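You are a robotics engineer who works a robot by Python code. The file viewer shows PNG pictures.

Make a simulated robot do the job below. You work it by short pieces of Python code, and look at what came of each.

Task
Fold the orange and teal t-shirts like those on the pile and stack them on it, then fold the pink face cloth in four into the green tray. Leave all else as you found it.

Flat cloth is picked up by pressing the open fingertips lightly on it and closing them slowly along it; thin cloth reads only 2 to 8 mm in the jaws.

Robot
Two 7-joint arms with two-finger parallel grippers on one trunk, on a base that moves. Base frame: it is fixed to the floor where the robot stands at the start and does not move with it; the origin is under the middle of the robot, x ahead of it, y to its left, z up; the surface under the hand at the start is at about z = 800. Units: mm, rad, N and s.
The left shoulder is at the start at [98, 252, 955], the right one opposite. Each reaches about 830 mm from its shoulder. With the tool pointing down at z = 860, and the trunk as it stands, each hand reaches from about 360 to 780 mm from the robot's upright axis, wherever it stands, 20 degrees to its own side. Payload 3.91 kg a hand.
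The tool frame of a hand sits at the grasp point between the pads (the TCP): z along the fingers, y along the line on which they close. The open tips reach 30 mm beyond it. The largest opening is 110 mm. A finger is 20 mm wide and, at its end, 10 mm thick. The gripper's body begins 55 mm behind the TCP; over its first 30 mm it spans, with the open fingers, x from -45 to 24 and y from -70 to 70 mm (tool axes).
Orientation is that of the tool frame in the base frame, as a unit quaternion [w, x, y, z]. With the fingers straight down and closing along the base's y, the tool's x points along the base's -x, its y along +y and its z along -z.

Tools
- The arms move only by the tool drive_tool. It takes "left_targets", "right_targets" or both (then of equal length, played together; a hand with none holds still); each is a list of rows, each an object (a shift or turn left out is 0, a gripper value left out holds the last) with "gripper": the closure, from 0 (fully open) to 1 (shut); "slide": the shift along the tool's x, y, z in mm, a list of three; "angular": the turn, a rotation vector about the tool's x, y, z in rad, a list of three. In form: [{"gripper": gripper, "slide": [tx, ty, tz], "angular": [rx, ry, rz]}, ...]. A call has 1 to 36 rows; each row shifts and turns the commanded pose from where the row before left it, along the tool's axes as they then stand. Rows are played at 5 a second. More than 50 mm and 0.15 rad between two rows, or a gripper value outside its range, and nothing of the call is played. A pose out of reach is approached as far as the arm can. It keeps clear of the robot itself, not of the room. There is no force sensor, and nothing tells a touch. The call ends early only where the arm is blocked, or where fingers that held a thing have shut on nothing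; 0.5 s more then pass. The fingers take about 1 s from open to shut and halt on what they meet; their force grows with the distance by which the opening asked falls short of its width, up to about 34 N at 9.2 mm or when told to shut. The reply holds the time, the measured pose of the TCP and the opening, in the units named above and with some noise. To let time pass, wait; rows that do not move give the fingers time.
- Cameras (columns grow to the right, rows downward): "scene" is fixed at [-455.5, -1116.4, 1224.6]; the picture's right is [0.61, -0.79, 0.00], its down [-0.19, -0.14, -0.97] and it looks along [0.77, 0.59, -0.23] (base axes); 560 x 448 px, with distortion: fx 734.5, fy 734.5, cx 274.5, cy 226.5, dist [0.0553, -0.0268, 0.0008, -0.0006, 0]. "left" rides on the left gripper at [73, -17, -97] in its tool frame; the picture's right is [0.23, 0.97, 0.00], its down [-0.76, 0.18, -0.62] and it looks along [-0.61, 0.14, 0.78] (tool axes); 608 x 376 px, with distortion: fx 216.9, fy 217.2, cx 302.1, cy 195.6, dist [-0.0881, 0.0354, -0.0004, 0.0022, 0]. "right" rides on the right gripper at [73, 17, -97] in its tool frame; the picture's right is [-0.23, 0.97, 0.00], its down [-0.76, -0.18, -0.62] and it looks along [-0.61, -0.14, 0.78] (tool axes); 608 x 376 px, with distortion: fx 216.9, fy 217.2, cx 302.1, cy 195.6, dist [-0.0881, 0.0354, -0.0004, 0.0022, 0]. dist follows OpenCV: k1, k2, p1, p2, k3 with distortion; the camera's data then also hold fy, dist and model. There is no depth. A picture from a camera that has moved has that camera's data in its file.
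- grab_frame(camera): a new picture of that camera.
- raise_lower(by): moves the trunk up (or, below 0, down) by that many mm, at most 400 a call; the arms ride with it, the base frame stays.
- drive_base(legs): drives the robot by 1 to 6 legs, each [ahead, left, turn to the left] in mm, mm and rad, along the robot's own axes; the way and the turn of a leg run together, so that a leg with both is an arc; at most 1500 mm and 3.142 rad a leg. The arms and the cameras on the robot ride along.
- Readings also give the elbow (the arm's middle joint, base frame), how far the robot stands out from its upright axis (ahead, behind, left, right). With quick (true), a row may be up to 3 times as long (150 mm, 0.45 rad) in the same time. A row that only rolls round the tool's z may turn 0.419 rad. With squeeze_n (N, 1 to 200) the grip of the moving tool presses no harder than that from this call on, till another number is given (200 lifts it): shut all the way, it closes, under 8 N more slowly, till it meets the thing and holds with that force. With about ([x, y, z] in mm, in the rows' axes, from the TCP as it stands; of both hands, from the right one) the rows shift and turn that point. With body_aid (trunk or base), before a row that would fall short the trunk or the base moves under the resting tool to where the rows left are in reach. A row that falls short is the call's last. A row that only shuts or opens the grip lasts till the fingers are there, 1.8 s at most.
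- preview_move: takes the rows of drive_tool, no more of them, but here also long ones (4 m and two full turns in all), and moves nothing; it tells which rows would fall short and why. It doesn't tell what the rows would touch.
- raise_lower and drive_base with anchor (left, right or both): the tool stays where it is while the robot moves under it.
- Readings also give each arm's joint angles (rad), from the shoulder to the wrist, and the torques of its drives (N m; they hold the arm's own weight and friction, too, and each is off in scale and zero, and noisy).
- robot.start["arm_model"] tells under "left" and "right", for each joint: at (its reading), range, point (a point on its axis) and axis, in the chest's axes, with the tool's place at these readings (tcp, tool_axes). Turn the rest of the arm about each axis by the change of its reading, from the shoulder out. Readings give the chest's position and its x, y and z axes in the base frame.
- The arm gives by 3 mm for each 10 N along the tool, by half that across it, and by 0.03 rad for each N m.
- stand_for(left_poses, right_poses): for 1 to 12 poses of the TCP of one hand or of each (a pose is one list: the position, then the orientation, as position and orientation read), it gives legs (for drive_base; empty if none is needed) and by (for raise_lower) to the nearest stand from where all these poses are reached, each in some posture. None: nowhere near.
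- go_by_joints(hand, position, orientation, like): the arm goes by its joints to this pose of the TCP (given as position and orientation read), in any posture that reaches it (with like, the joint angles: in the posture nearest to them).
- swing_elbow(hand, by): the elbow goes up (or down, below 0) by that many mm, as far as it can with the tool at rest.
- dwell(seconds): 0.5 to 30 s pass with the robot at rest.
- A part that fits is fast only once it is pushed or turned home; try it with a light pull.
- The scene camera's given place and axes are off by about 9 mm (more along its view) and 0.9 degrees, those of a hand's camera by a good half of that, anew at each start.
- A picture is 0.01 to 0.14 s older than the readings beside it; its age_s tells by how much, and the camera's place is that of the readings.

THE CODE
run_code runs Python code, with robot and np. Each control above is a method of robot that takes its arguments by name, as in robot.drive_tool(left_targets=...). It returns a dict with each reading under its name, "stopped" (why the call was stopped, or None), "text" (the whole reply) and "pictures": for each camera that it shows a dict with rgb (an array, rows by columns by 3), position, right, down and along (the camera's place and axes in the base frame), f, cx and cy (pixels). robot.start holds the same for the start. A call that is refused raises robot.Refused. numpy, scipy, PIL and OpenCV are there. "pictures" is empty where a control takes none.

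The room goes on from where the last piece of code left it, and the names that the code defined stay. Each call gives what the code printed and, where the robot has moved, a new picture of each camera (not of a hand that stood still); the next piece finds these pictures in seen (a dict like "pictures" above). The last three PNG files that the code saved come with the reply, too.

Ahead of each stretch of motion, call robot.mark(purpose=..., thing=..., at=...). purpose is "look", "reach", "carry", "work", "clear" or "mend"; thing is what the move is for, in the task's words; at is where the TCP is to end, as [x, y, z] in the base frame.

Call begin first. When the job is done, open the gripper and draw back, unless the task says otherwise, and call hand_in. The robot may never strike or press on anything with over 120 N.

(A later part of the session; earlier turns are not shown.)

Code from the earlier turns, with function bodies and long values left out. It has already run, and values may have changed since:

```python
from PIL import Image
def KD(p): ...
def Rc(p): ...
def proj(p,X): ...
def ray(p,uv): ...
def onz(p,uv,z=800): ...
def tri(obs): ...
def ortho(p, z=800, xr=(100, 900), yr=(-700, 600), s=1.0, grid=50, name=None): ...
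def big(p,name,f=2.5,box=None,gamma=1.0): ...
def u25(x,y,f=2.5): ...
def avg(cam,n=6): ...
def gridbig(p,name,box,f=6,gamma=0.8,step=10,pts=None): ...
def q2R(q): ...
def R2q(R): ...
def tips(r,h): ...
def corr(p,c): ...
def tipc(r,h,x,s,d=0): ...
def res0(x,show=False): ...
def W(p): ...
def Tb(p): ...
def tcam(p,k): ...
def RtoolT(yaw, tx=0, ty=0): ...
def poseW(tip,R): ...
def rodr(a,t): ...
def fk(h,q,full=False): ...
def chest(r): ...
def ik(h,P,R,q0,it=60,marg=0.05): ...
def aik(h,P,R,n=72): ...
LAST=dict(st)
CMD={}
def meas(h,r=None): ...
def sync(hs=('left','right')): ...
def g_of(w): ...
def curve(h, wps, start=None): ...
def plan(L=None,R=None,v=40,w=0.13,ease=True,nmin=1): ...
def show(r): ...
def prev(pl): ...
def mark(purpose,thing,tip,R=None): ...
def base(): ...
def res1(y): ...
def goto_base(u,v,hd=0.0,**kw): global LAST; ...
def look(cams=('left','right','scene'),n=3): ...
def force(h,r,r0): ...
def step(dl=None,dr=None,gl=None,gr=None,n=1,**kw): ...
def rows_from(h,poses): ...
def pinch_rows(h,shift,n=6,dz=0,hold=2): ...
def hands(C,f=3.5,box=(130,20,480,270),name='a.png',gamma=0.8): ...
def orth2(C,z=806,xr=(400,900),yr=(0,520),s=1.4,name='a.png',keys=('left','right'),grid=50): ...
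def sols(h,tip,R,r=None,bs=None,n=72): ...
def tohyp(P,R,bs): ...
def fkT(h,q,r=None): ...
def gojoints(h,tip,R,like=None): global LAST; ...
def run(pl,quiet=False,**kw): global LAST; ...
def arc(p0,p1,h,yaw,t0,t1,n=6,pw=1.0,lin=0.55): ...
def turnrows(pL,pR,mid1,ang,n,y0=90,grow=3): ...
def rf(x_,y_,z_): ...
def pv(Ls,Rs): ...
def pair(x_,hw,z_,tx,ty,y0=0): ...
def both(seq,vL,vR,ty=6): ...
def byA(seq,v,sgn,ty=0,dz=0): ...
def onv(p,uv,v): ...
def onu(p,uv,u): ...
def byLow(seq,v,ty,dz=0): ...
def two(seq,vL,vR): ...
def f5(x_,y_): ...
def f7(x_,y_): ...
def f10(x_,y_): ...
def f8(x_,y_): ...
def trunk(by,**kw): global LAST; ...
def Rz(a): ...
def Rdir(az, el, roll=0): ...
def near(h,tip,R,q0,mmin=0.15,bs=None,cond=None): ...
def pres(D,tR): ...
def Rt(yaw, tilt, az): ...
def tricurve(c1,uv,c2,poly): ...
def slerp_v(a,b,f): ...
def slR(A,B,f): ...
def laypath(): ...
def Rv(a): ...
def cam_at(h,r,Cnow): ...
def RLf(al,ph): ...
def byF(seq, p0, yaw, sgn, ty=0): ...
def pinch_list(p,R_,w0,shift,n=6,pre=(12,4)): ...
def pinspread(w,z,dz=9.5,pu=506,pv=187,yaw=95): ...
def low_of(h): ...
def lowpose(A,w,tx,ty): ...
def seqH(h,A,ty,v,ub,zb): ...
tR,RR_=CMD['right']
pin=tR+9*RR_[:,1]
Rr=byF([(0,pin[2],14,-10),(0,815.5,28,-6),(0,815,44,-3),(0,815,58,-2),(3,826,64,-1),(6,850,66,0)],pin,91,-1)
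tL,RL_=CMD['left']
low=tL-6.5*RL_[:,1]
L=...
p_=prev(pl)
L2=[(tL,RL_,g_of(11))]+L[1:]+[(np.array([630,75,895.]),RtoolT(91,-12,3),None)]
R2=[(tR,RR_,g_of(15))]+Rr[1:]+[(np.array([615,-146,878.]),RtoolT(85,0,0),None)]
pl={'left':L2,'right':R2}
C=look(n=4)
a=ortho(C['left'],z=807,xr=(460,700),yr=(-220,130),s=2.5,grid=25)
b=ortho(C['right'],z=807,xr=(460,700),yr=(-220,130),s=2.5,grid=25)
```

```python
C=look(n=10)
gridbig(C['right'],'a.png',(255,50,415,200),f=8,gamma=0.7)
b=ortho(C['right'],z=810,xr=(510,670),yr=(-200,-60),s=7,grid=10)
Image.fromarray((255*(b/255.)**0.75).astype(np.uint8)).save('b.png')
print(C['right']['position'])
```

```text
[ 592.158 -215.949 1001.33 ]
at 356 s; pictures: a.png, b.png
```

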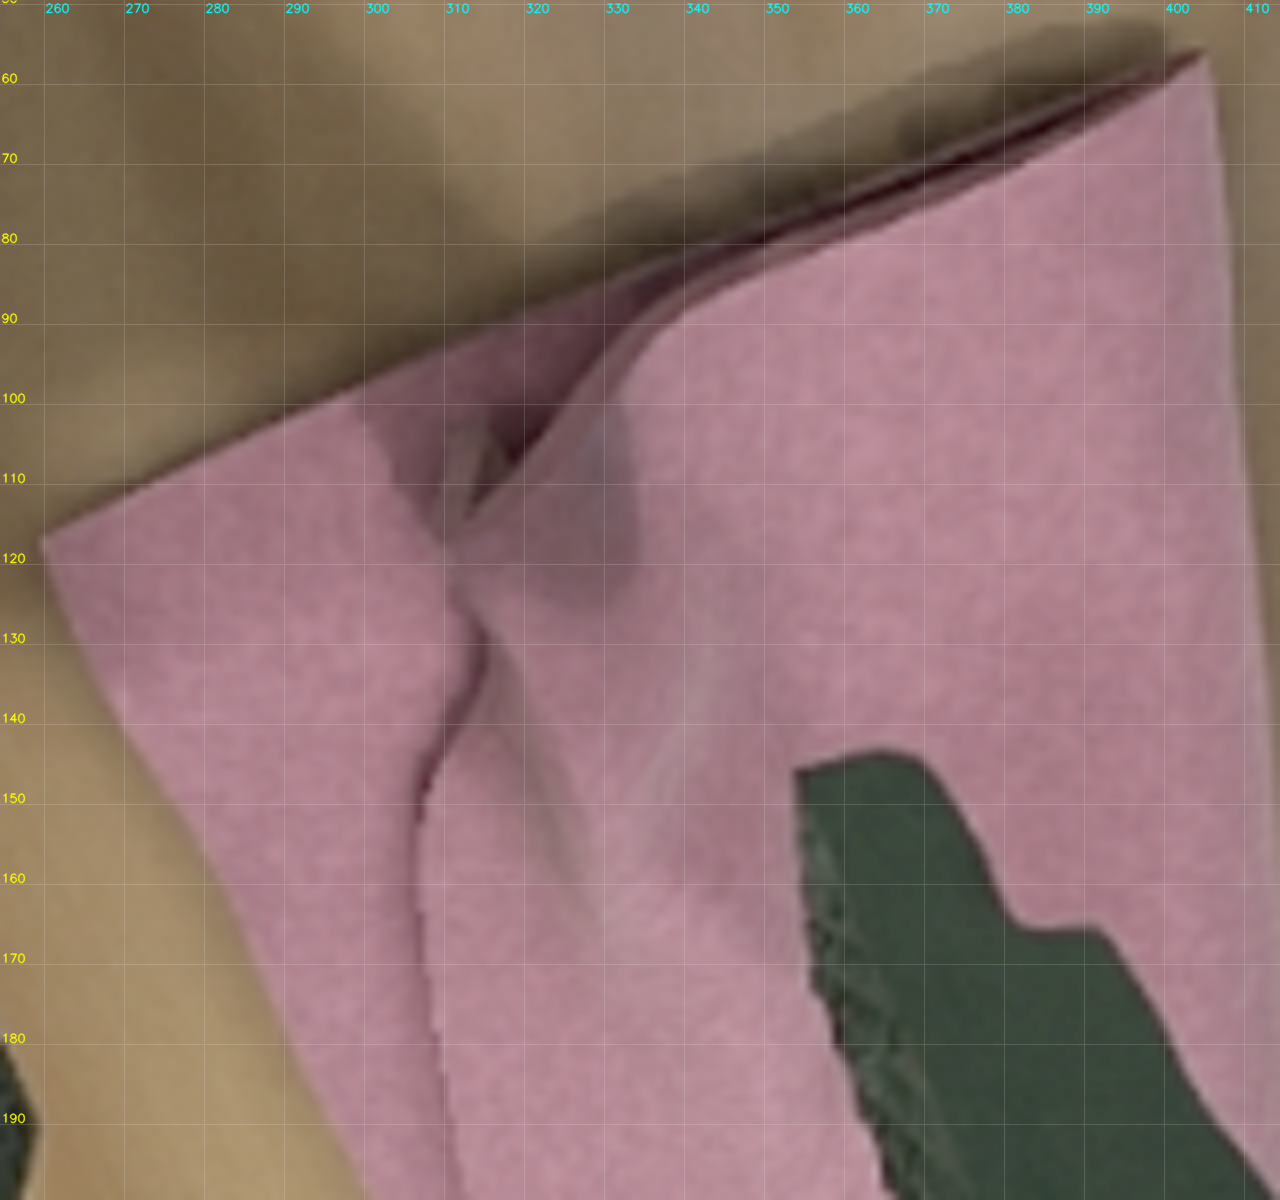

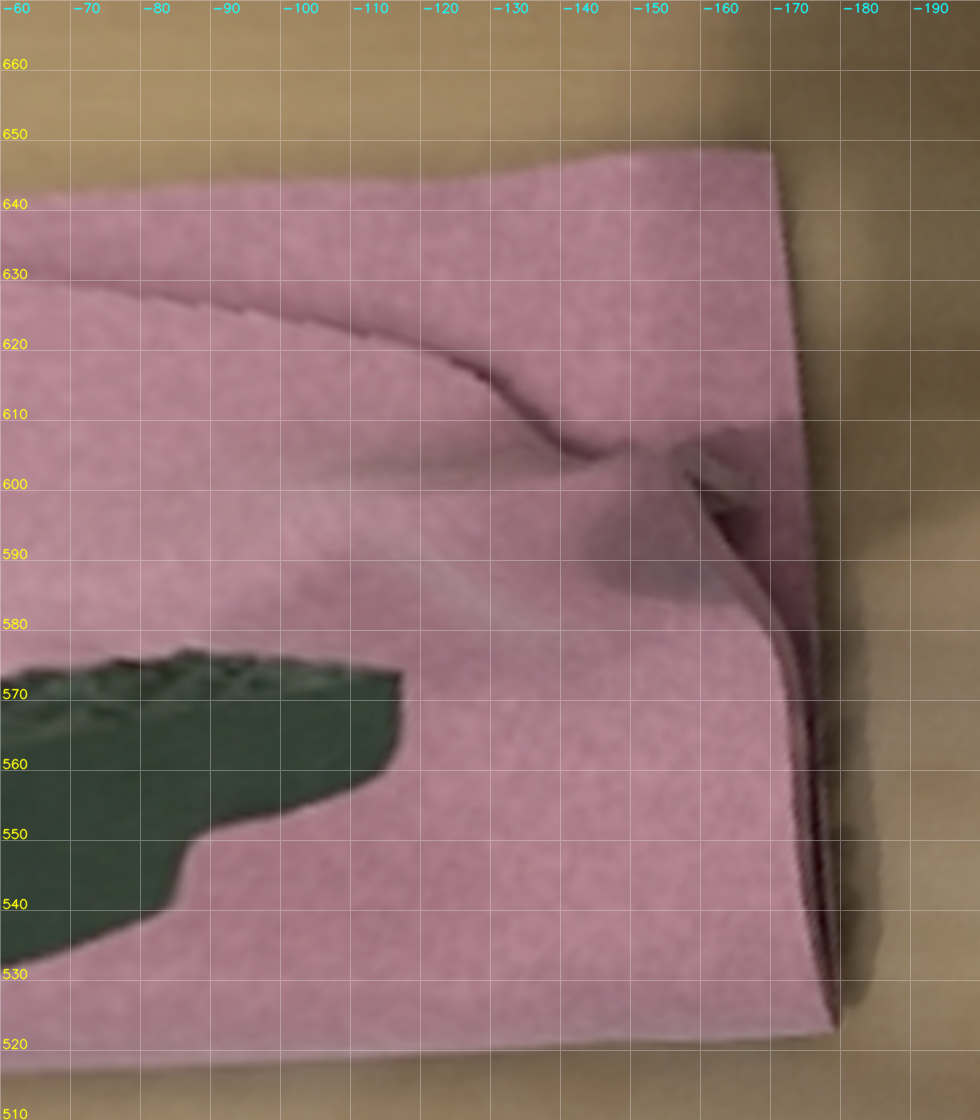

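```python
gridbig(C['scene'],'a.png',(315,245,505,340),f=7,gamma=0.7)
b=ortho(C['right'],z=845,xr=(620,920),yr=(-460,-200),s=3,grid=25)
Image.fromarray((255*(b/255.)**0.75).astype(np.uint8)).save('b.png')
for uv in [(408,258.5),(492.5,284),(405,311),(329,275)]: print(uv,onz(C['scene'],uv,845).round(0))
qR=np.array(LAST['right_joint angles'])
for bs in [None,(105,-45,0),(105,-120,0),(105,-180,0),(74,-45,-0.3)]:
  for dz in (0,-100):
    s=f'{bs} {dz}'
    for nm,tip,R_ in [('v1',(771,-365,822),RtoolT(0,-35)),('v1a',(771,-260,930),RtoolT(0,-10)),('v2',(771,-310,822),RtoolT(0,35)),('v2a',(771,-410,930),RtoolT(0,10)),('pinch',(580,-47,805),RtoolT(0))]:
        q,m=near('right',np.array(tip)-[0,0,dz],R_,qR,mmin=0.02,bs=bs)
        s+=f' | {nm} '+('-' if q is None else f'{m:.2f} el{q[3]:.2f}')
    print(s)
```

```text
(408, 258.5) [ 842. -253.  845.]
(492.5, 284) [ 860. -431.  845.]
(405, 311) [ 661. -447.  845.]
(329, 275) [ 667. -254.  845.]
None 0 | v1 - | v1a 0.46 el0.50 | v2 - | v2a 0.38 el0.41 | pinch 0.56 el1.43
None -100 | v1 - | v1a - | v2 - | v2a - | pinch 0.52 el1.49
(105, -45, 0) 0 | v1 - | v1a 0.50 el0.90 | v2 0.41 el0.61 | v2a 0.41 el0.86 | pinch 0.58 el1.56
(105, -45, 0) -100 | v1 0.43 el0.55 | v1a 0.34 el0.80 | v2 0.26 el0.78 | v2a 0.27 el0.76 | pinch 0.53 el1.62
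(105, -120, 0) 0 | v1 0.59 el0.62 | v1a 0.53 el0.85 | v2 - | v2a 0.41 el0.90 | pinch 0.37 el1.34
(105, -120, 0) -100 | v1 0.55 el0.79 | v1a 0.37 el0.75 | v2 0.24 el0.52 | v2a 0.23 el0.80 | pinch 0.39 el1.40
(105, -180, 0) 0 | v1 0.69 el0.73 | v1a 0.52 el0.74 | v2 - | v2a 0.39 el0.87 | pinch 0.18 el1.10
(105, -180, 0) -100 | v1 0.65 el0.87 | v1a 0.35 el0.61 | v2 - | v2a 0.24 el0.76 | pinch 0.20 el1.17
(74, -45, -0.3) 0 | v1 - | v1a - | v2 - | v2a - | pinch 0.11 el0.97
(74, -45, -0.3) -100 | v1 - | v1a - | v2 - | v2a - | pinch 0.13 el1.05
at 356 s; pictures: a.png, b.png
```

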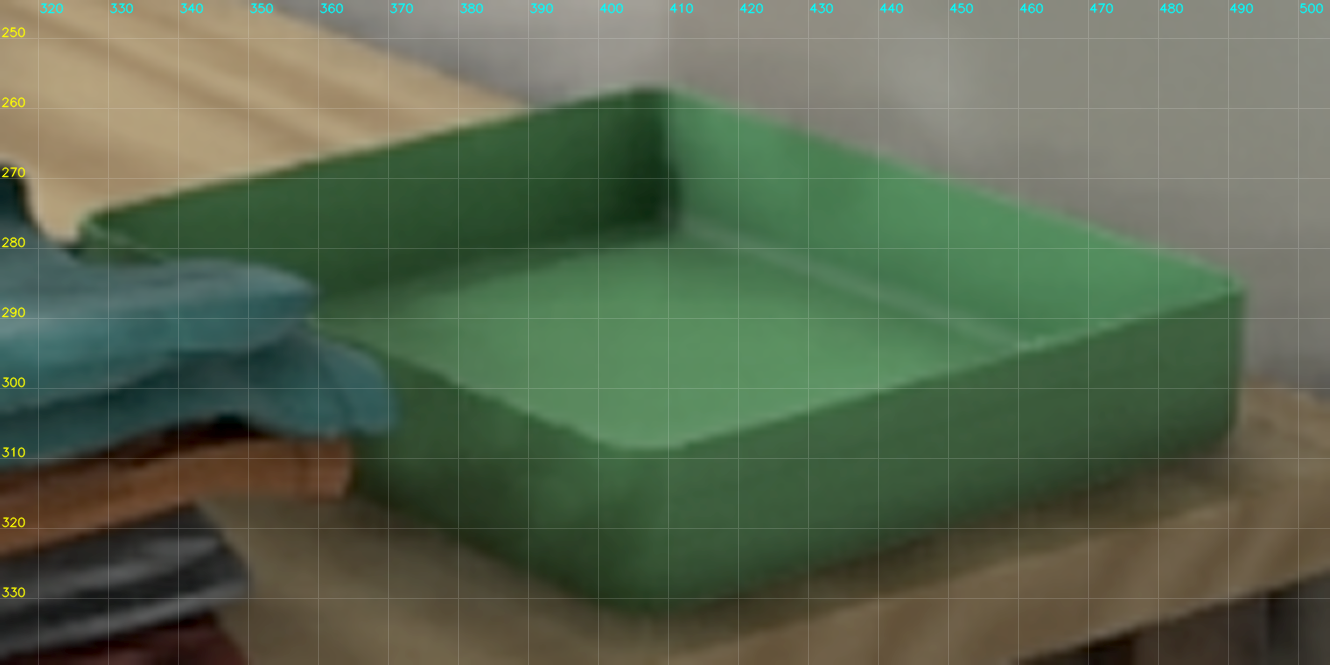

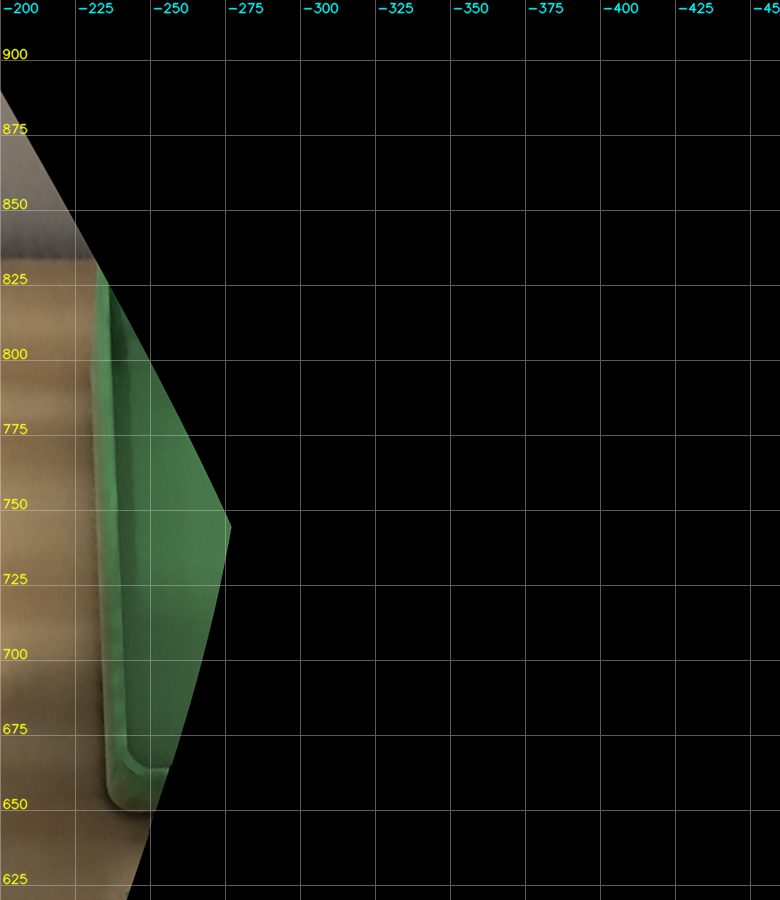

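```python
RM=RtoolT(2,0,0)
L=[((600,160,925),RtoolT(90,-4,2),None),((540,250,950),RtoolT(90,0,0),None)]
Rr=[((598,-95,872),RtoolT(42,0,0),None),((580,-45,838),RM,g_of(68))]
pl=plan(L=L,R=Rr,v=35,w=0.14)
p_=prev(pl);print(len(pl['left']))
if 'every row' in p_['text']:
    mark('reach','pink face cloth',(580,-45,838),RM)
    r=run(pl)
    C=look(n=6)
    big(C['right'],'a.png',f=2.6,gamma=0.8)
    b=ortho(C['right'],z=808,xr=(470,680),yr=(-210,120),s=4,grid=10)
    Image.fromarray((255*(b/255.)**0.75).astype(np.uint8)).save('b.png')
```

```text
preview: every row is in reach
12
t=358.9 stopped=None
 left: tip [539.7 250.1 951. ] err [-0.3  0.1  1. ] ang 0.004 w 30.6 q [ 2.03  1.05 -1.45  1.97 -1.53  1.68 -0.64] tq [14.7 -0.6  7.7 -2.  -0.1  0.  -0. ]
 right: tip [581.  -44.5 839.2] err [1.  0.5 1.2] ang 0.007 w 66.6 q [ 1.96  0.16 -1.7   1.44  1.52 -1.42  1.26] tq [18.6  0.3  7.4  0.4  0.2 -0.2  0.1]
at 359 s; pictures: scene, right, left, a.png, b.png
```

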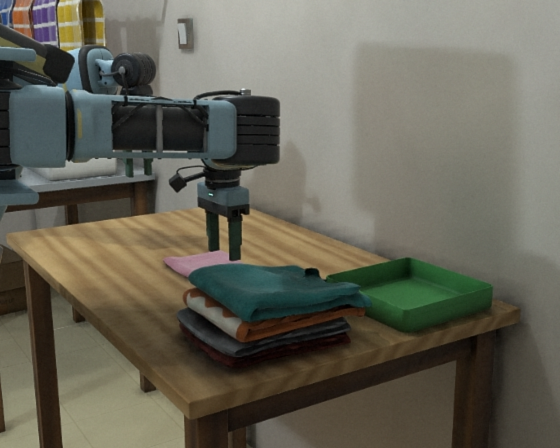

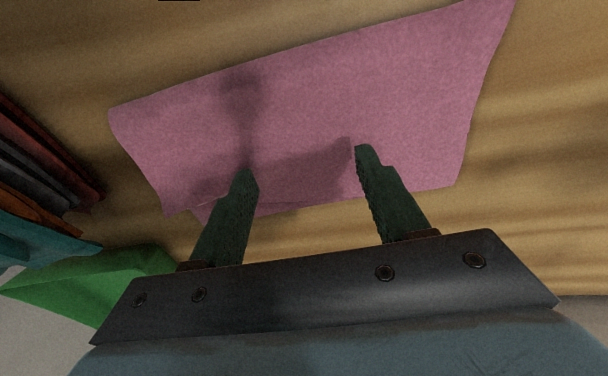

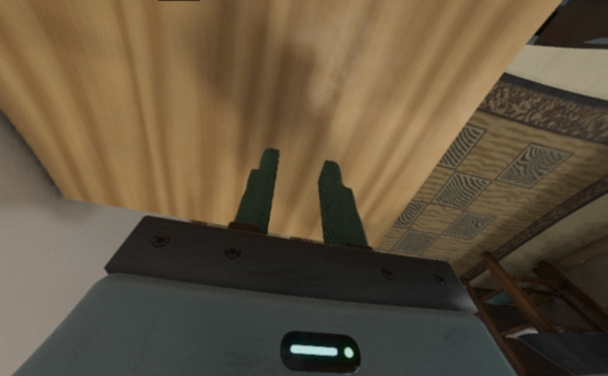

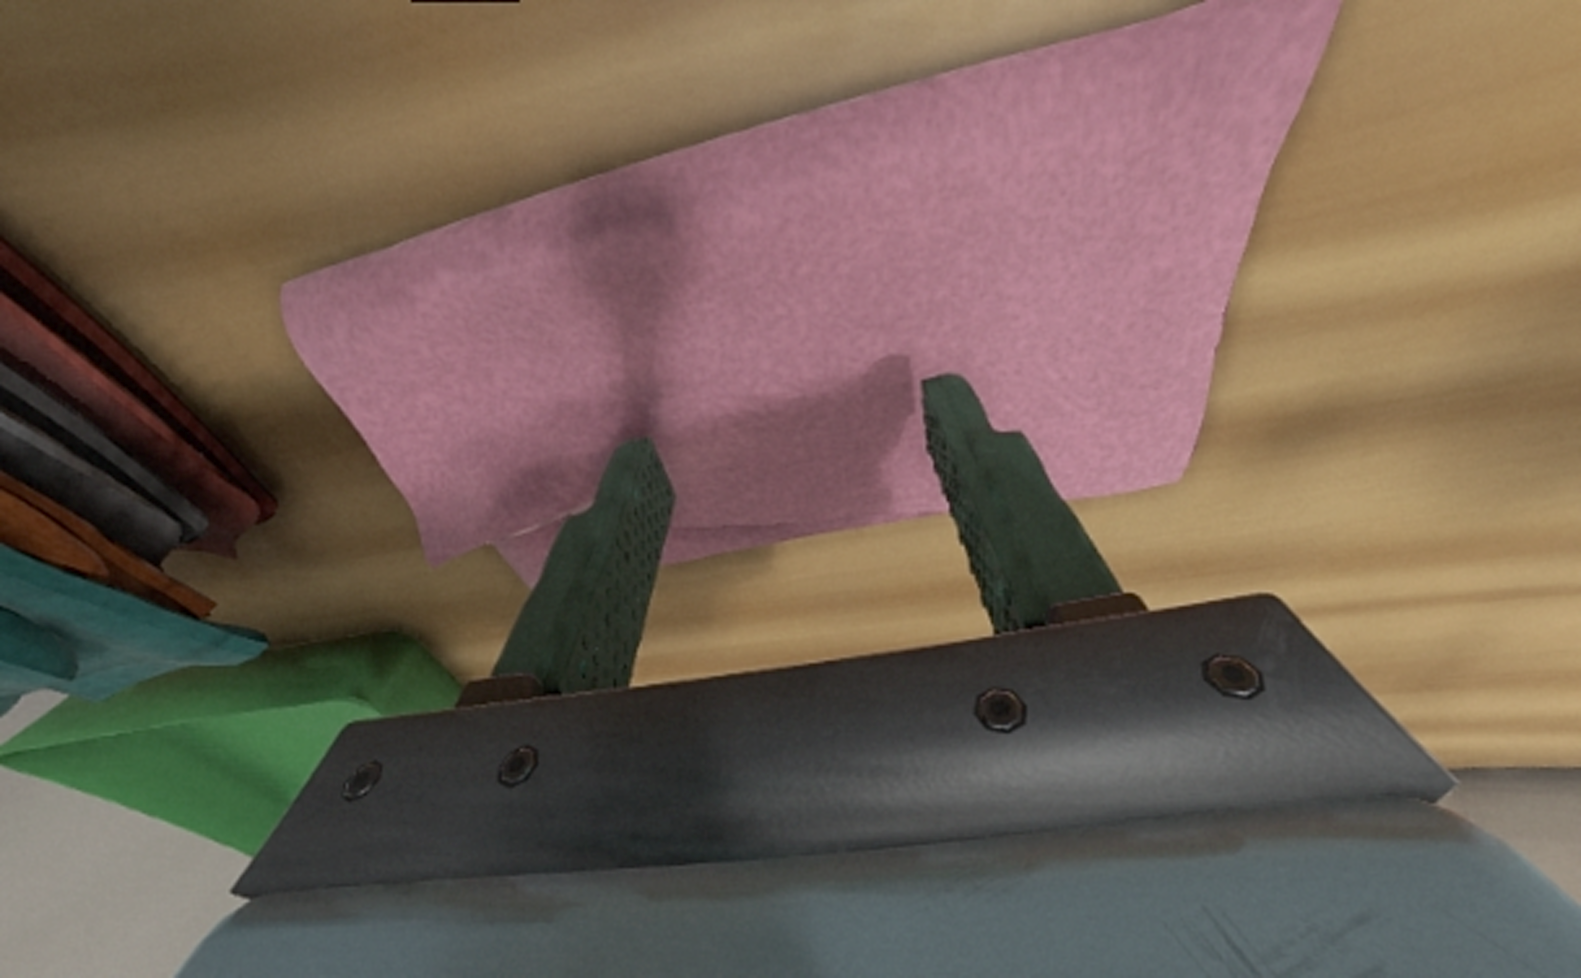

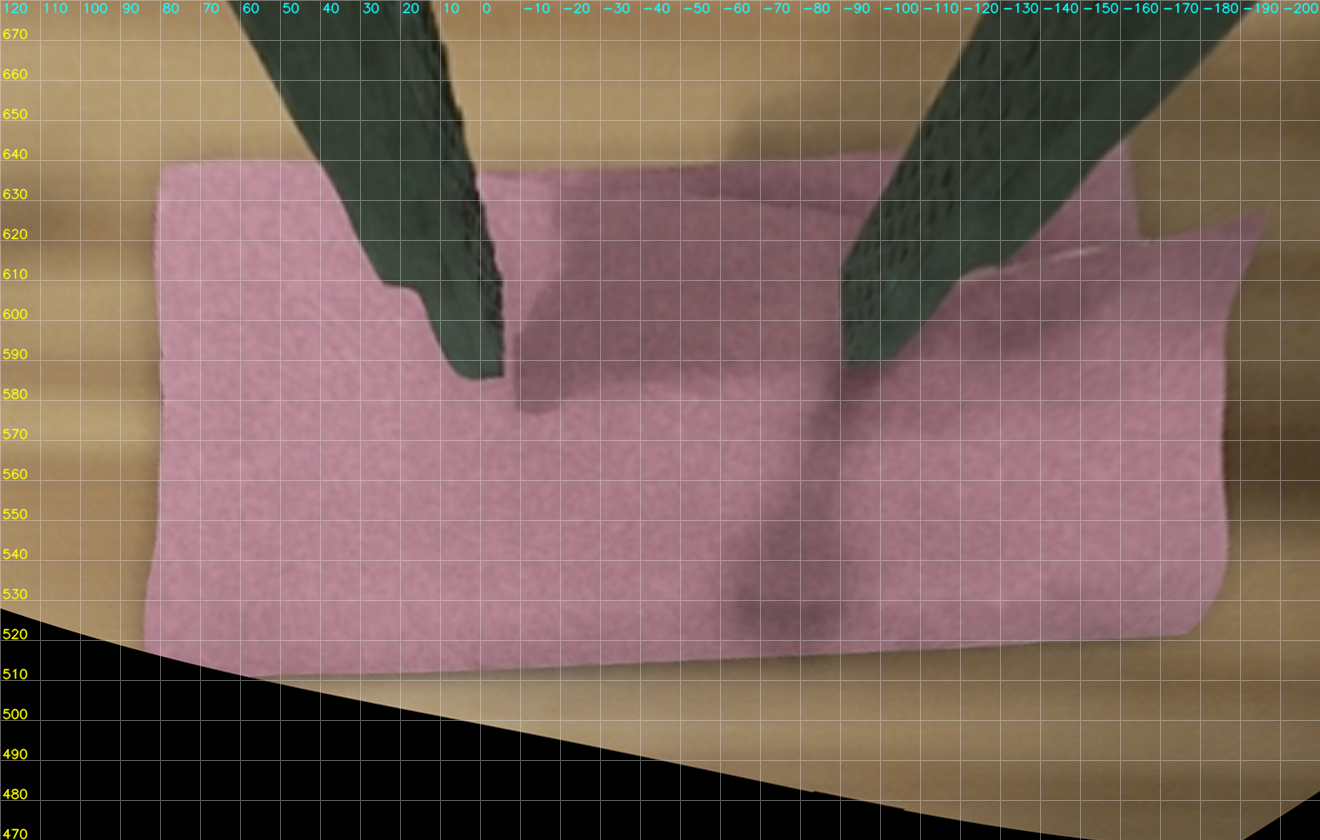

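```python
pM=np.array([580,-43,802.3])
mark('reach','pink face cloth',pM,RM)
r0=LAST
pl={'right':[(pM+[0,0,d],RM,None) for d in (22,11,4,0,0)]}
r=run(pl);print('F',force('right',r,r0).round(1))
```

```text
t=360.1 stopped=None
 left: tip [539.4 249.8 950.8] err [-0.6 -0.2  0.8] ang 0.003 w 30.6 q [ 2.03  1.05 -1.45  1.97 -1.53  1.68 -0.64] tq [15.8 -0.4  7.9 -1.6  0.   0.2  0. ]
 right: tip [580.6 -42.6 805.6] err [0.6 0.4 3.3] ang 0.003 w 66.6 q [ 1.92  0.14 -1.74  1.41  1.48 -1.36  1.25] tq [16.6 -0.2  5.6  0.7  0.2  0.2  0.2]
F [ 0.1 -1.2  5.1]
at 360 s; pictures: scene, right
```

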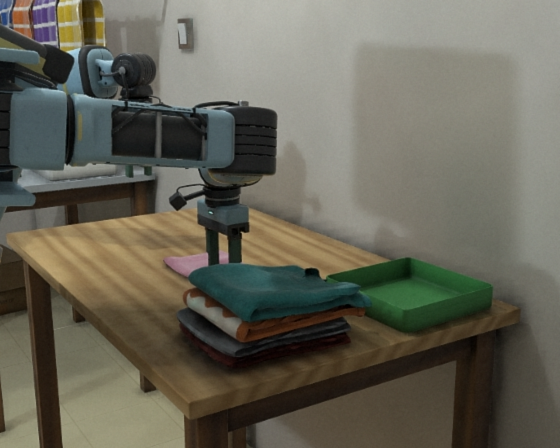

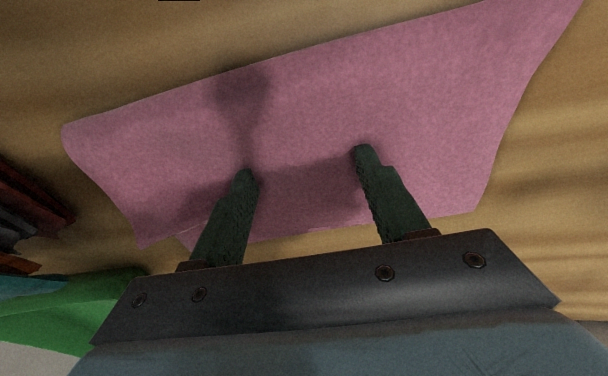

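```python
n=7
rows=[(pM+[0,0,-0.05*(i+1)],RM,g_of(67*(1-(i+1)/n))) for i in range(n)]
rows+=[rows[-1]]*2
r=run({'right':rows})
C=look(n=6)
big(C['right'],'a.png',f=2.6,gamma=0.8)
big(C['scene'],'b.png',f=6,box=(140,190,300,310))
```

```text
t=363.5 stopped=None
 left: tip [539.5 249.8 951.1] err [-0.5 -0.2  1.1] ang 0.004 w 30.6 q [ 2.03  1.05 -1.45  1.97 -1.53  1.68 -0.64] tq [15.2 -0.2  7.7 -1.6 -0.1  0.1  0. ]
 right: tip [580.8 -42.2 805.5] err [0.8 0.8 3.6] ang 0.004 w 10.1 q [ 1.92  0.14 -1.74  1.41  1.48 -1.37  1.25] tq [16.5 -0.5  6.1  0.6  0.1  0.3  0.2]
at 364 s; pictures: scene, right, a.png, b.png
```

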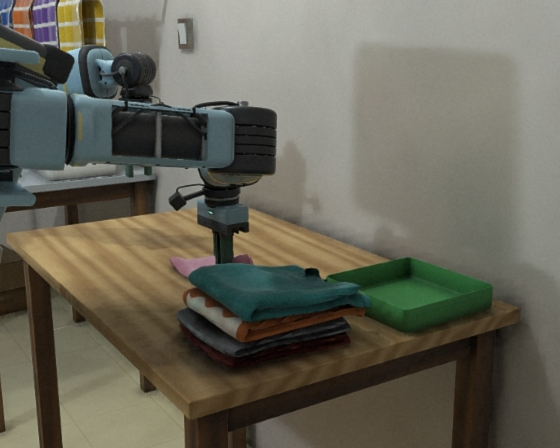

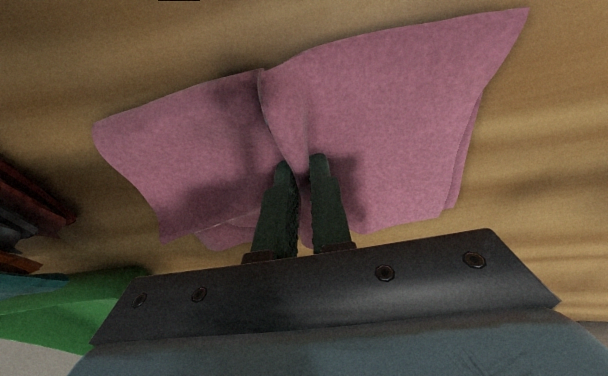

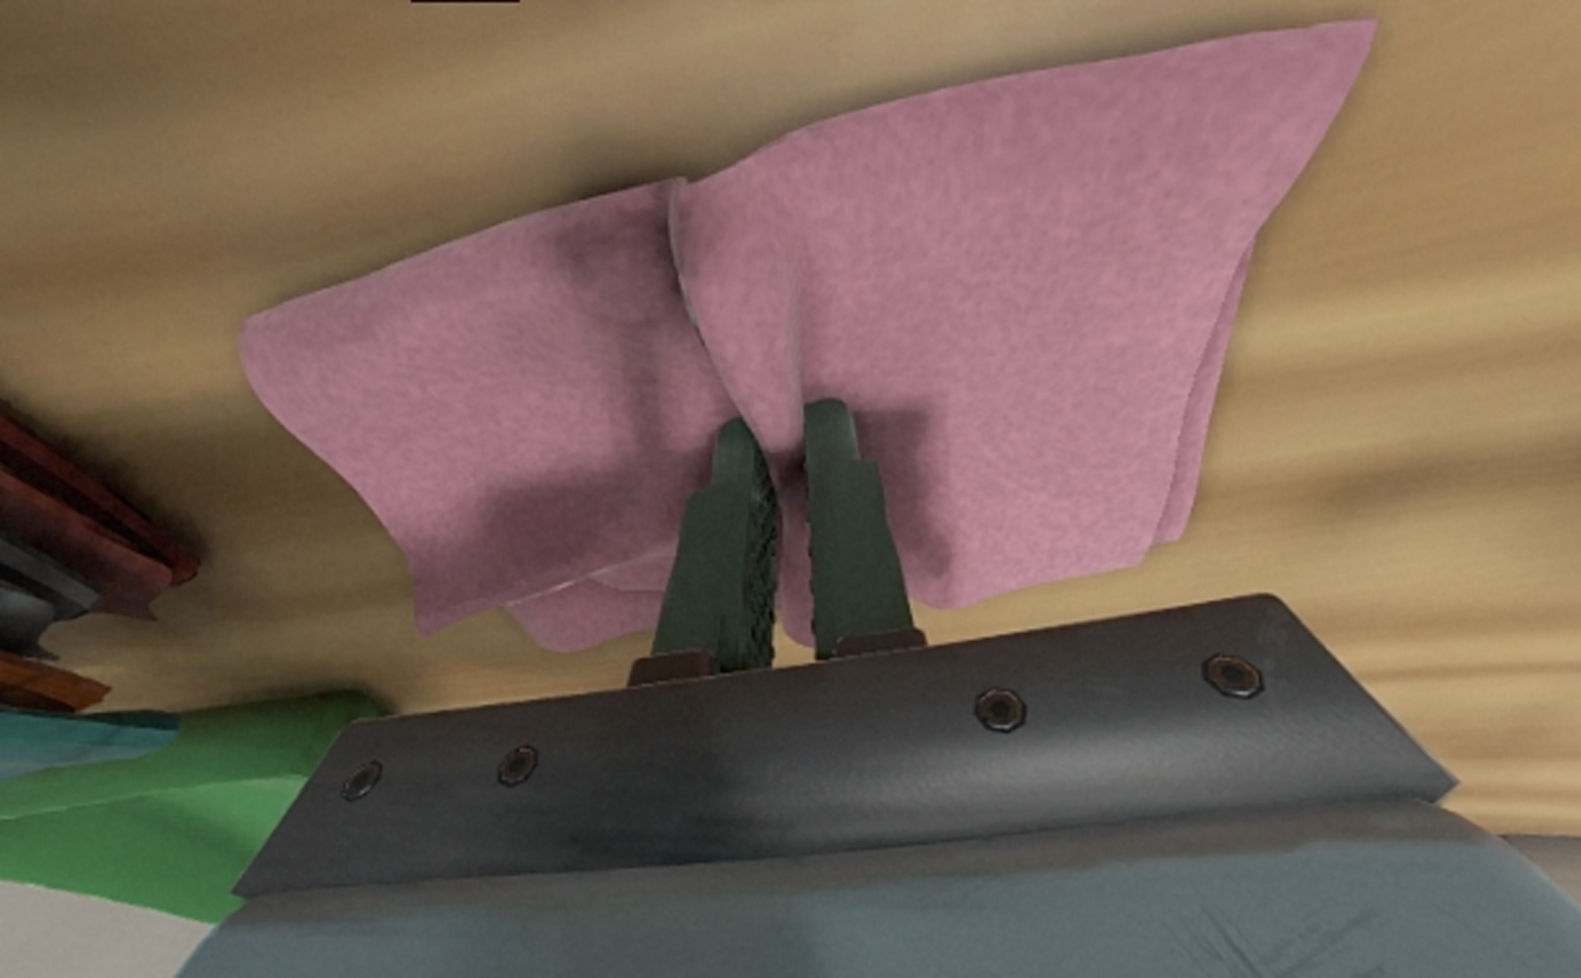

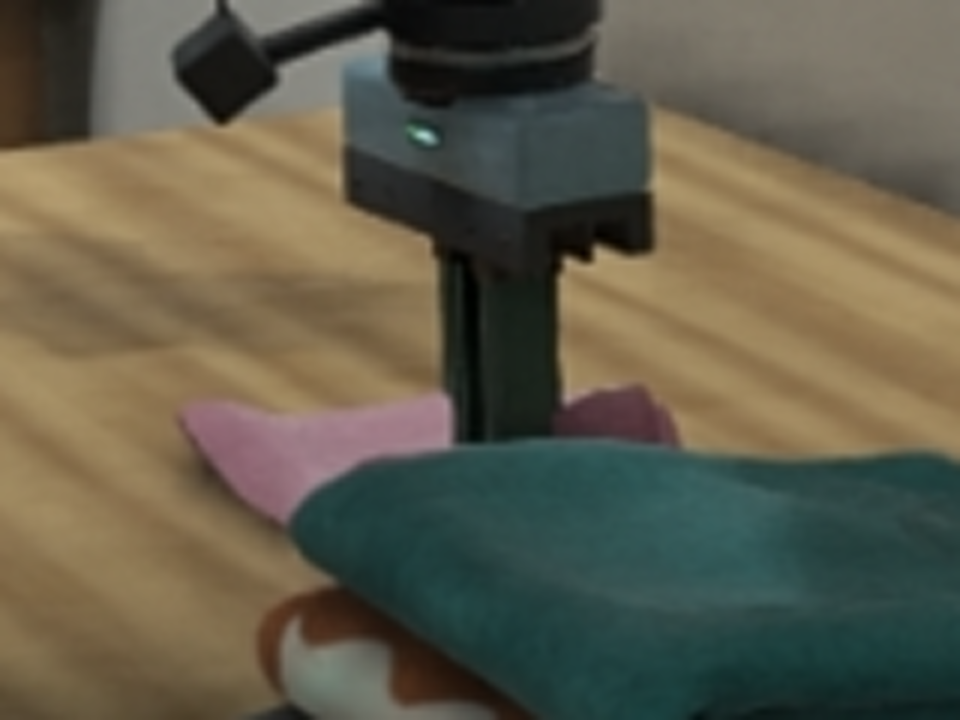

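```python
b=ortho(C['right'],z=803,xr=(470,690),yr=(-210,120),s=4,grid=10)
Image.fromarray((255*(b/255.)**0.75).astype(np.uint8)).save('b.png')
gridbig(C['right'],'a.png',(230,50,390,260),f=6,gamma=0.65)
```

```text
at 364 s; pictures: b.png, a.png
```

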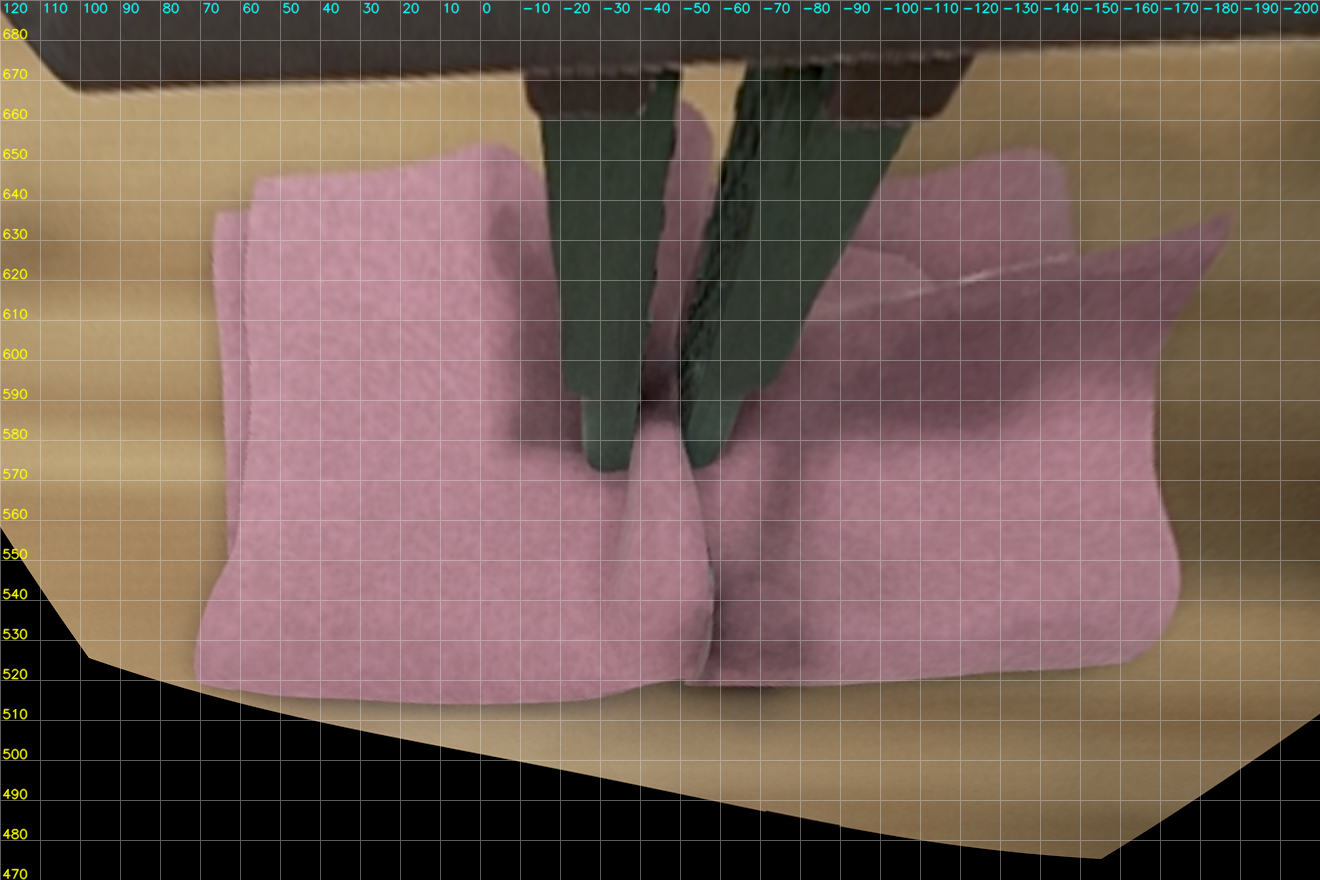

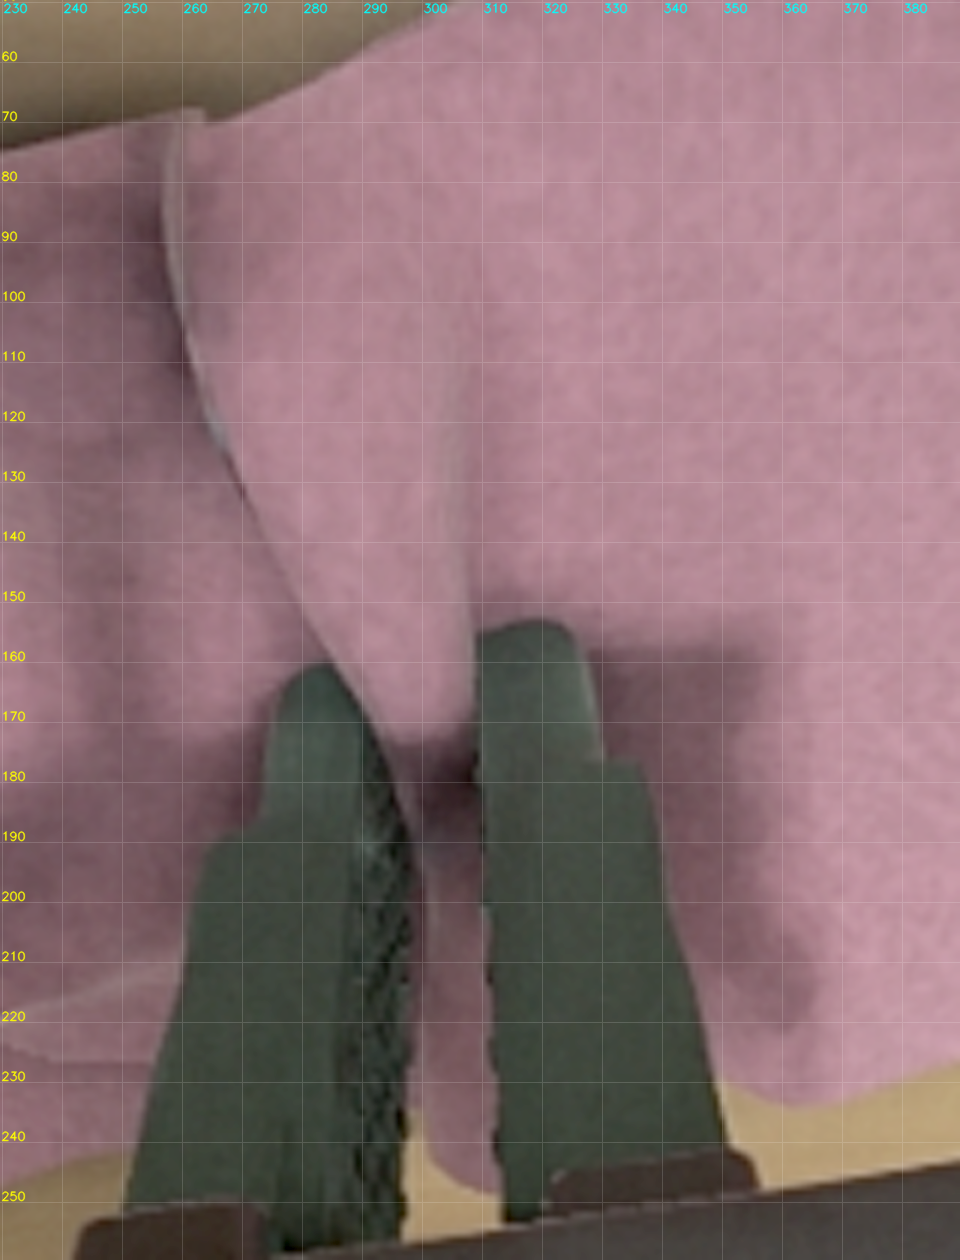

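```python
mark('work','pink face cloth',(580,-43,852),RM)
r=run(plan(R=[((580,-43,852),RM,None)],v=12))
C=look(n=6)
big(C['right'],'a.png',f=2.6,gamma=0.8)
big(C['scene'],'b.png',f=6,box=(140,190,300,310))
```

```text
t=365.1 stopped=None
 left: tip [539.8 250.  950.9] err [-0.2 -0.   0.9] ang 0.003 w 30.6 q [ 2.03  1.05 -1.45  1.97 -1.53  1.68 -0.64] tq [15.1 -0.3  7.6 -1.6 -0.1  0.1  0. ]
 right: tip [580.3 -43.  852.9] err [0.3 0.  0.9] ang 0.006 w 9.7 q [ 1.98  0.16 -1.68  1.45  1.53 -1.44  1.26] tq [18.6  1.1  7.8  0.6  0.2 -0.2  0.2]
at 365 s; pictures: scene, right, a.png, b.png
```

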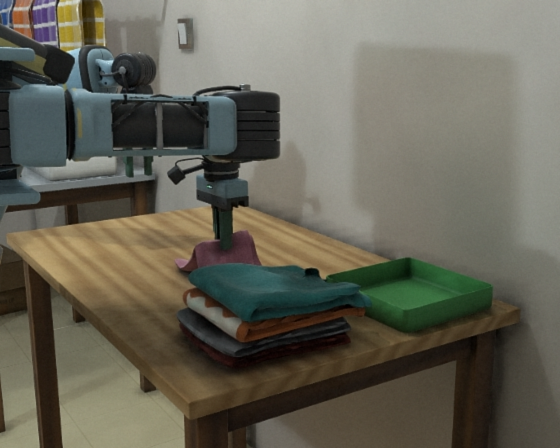

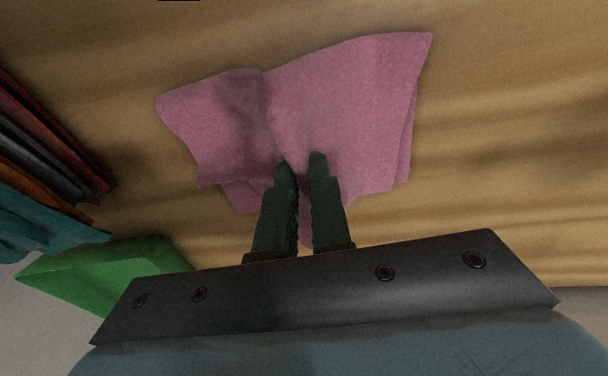

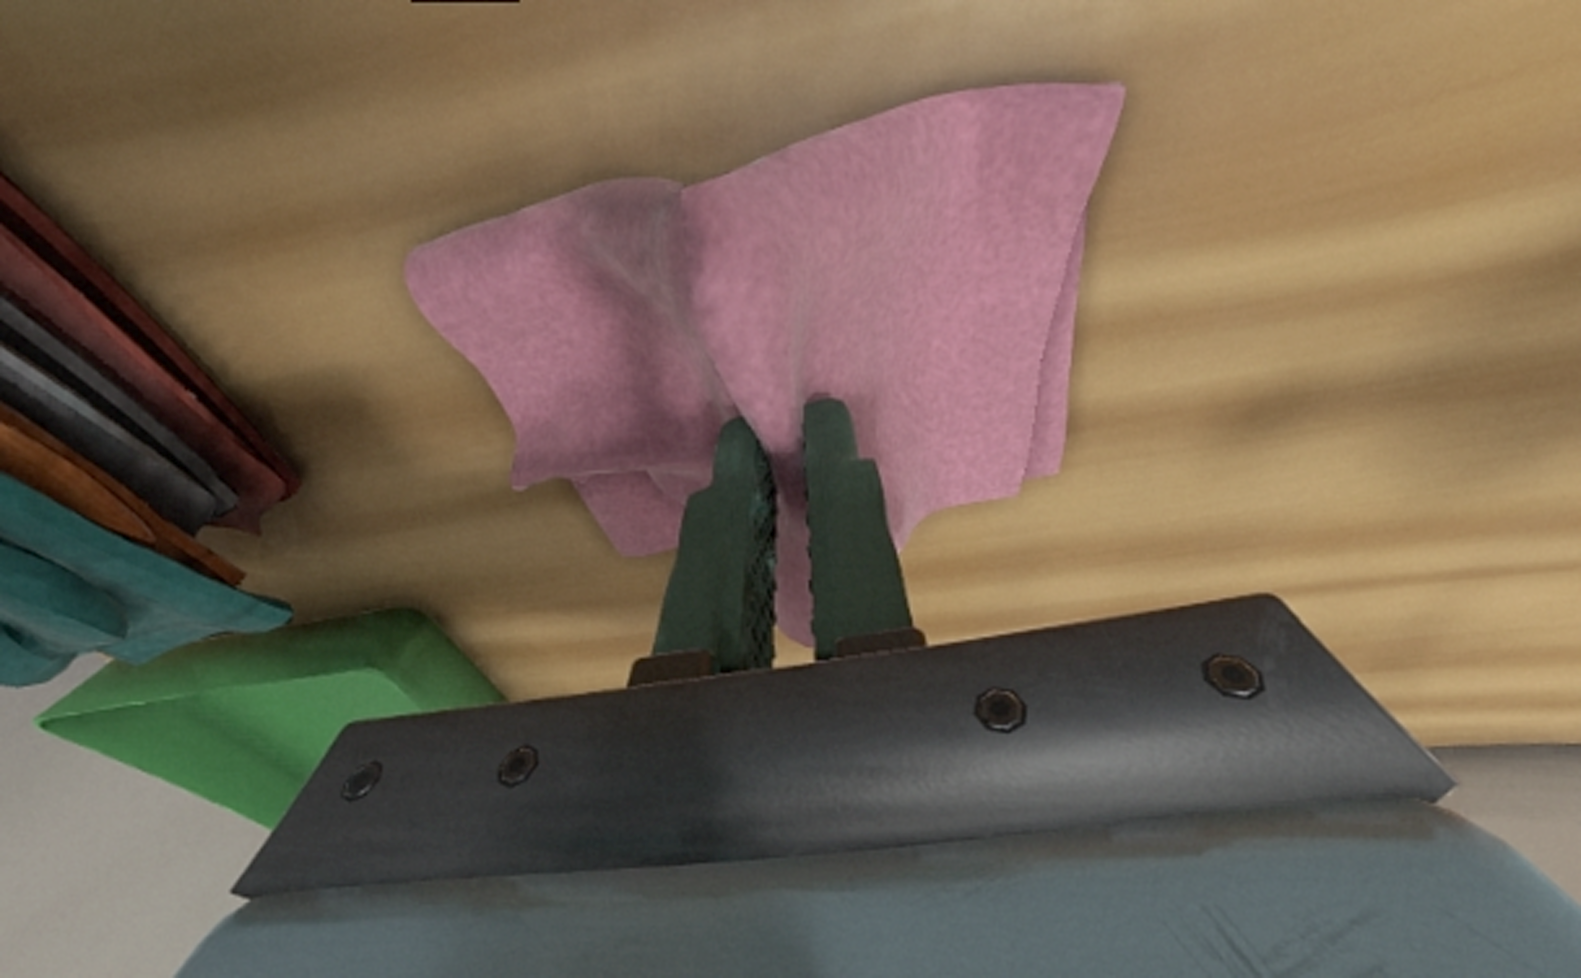

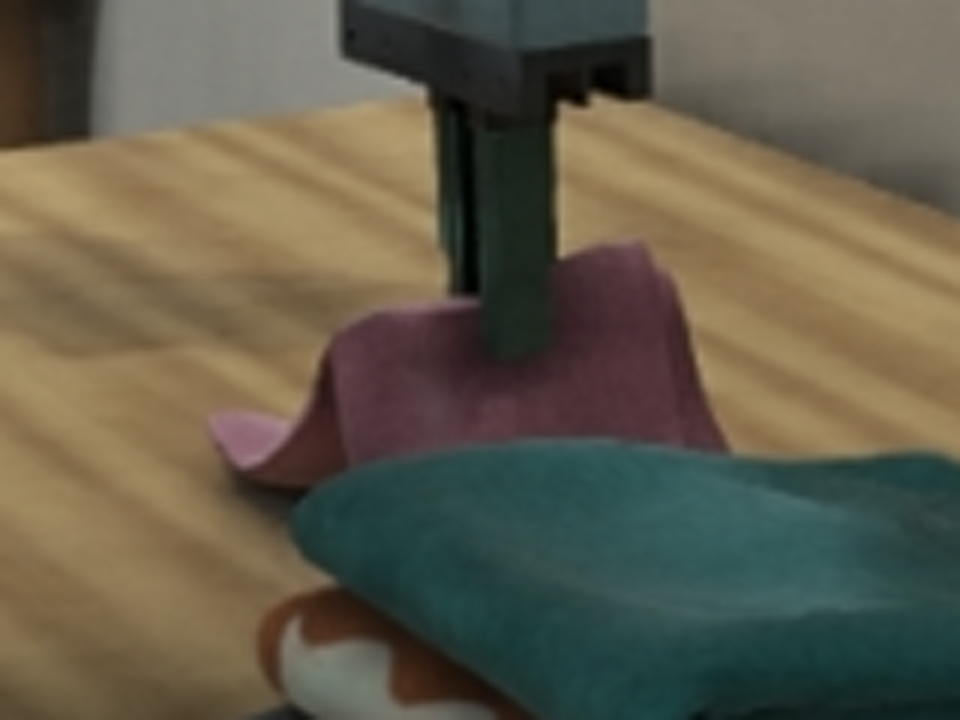

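```python
print(onz(C['right'],(407,182),803).round(0),onz(C['right'],(240,212.5),803).round(0),onz(C['right'],(392,190),806).round(0))
gridbig(C['scene'],'b.png',(170,220,275,280),f=11,gamma=0.6)
```

```text
[642.  48. 803.] [ 650. -126.  803.] [647.  33. 806.]
at 365 s; pictures: b.png
```

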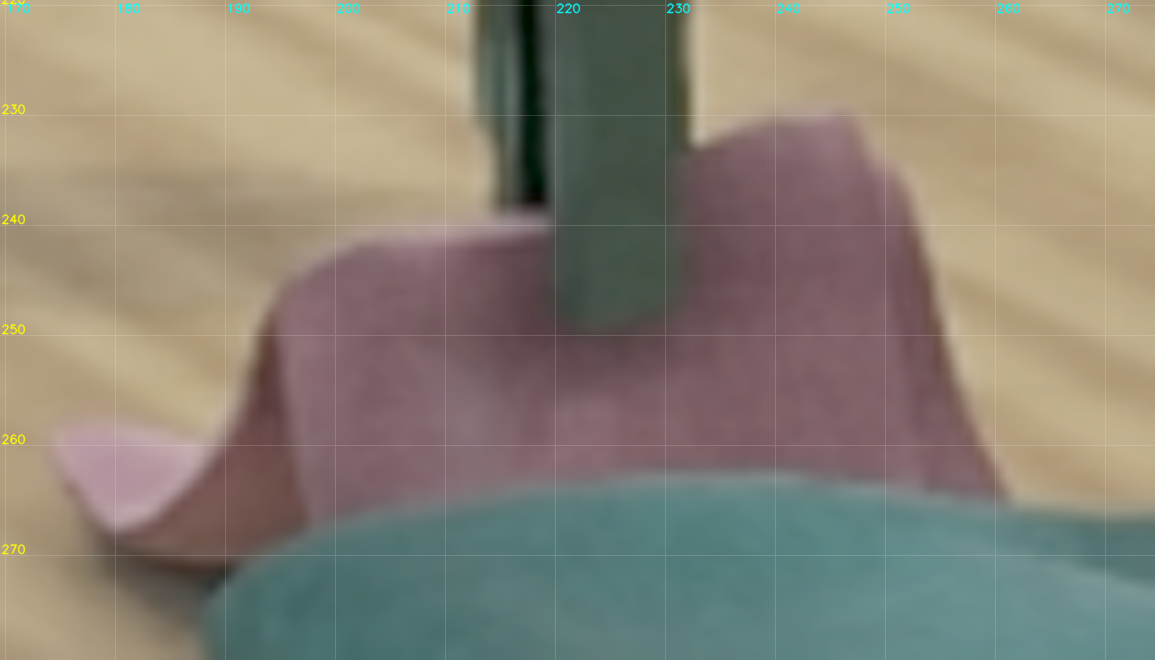

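```python
mark('carry','pink face cloth',(650,-80,975),RM)
r=run(plan(R=[((584,-45,920),RM,None),((650,-80,975),RM,None)],v=20))
robot.dwell(seconds=0.6)
C=look(n=6)
big(C['right'],'a.png',f=4,box=(170,40,450,270),gamma=0.75)
gridbig(C['scene'],'b.png',(210,160,330,280),f=9,gamma=0.6)
```

```text
t=367.7 stopped=None
 left: tip [540.1 250.1 951.2] err [0.1 0.1 1.2] ang 0.003 w 30.6 q [ 2.03  1.05 -1.45  1.97 -1.53  1.68 -0.65] tq [15.6 -0.6  7.7 -1.9  0.   0.2 -0. ]
 right: tip [650.9 -79.8 976.3] err [0.9 0.2 1.3] ang 0.004 w 9.7 q [ 2.17  0.16 -1.58  1.19  1.68 -1.62  1.  ] tq [20.1  1.8  7.  -0.3  0.  -0.2  0.2]
at 368 s; pictures: scene, right, a.png, b.png
```

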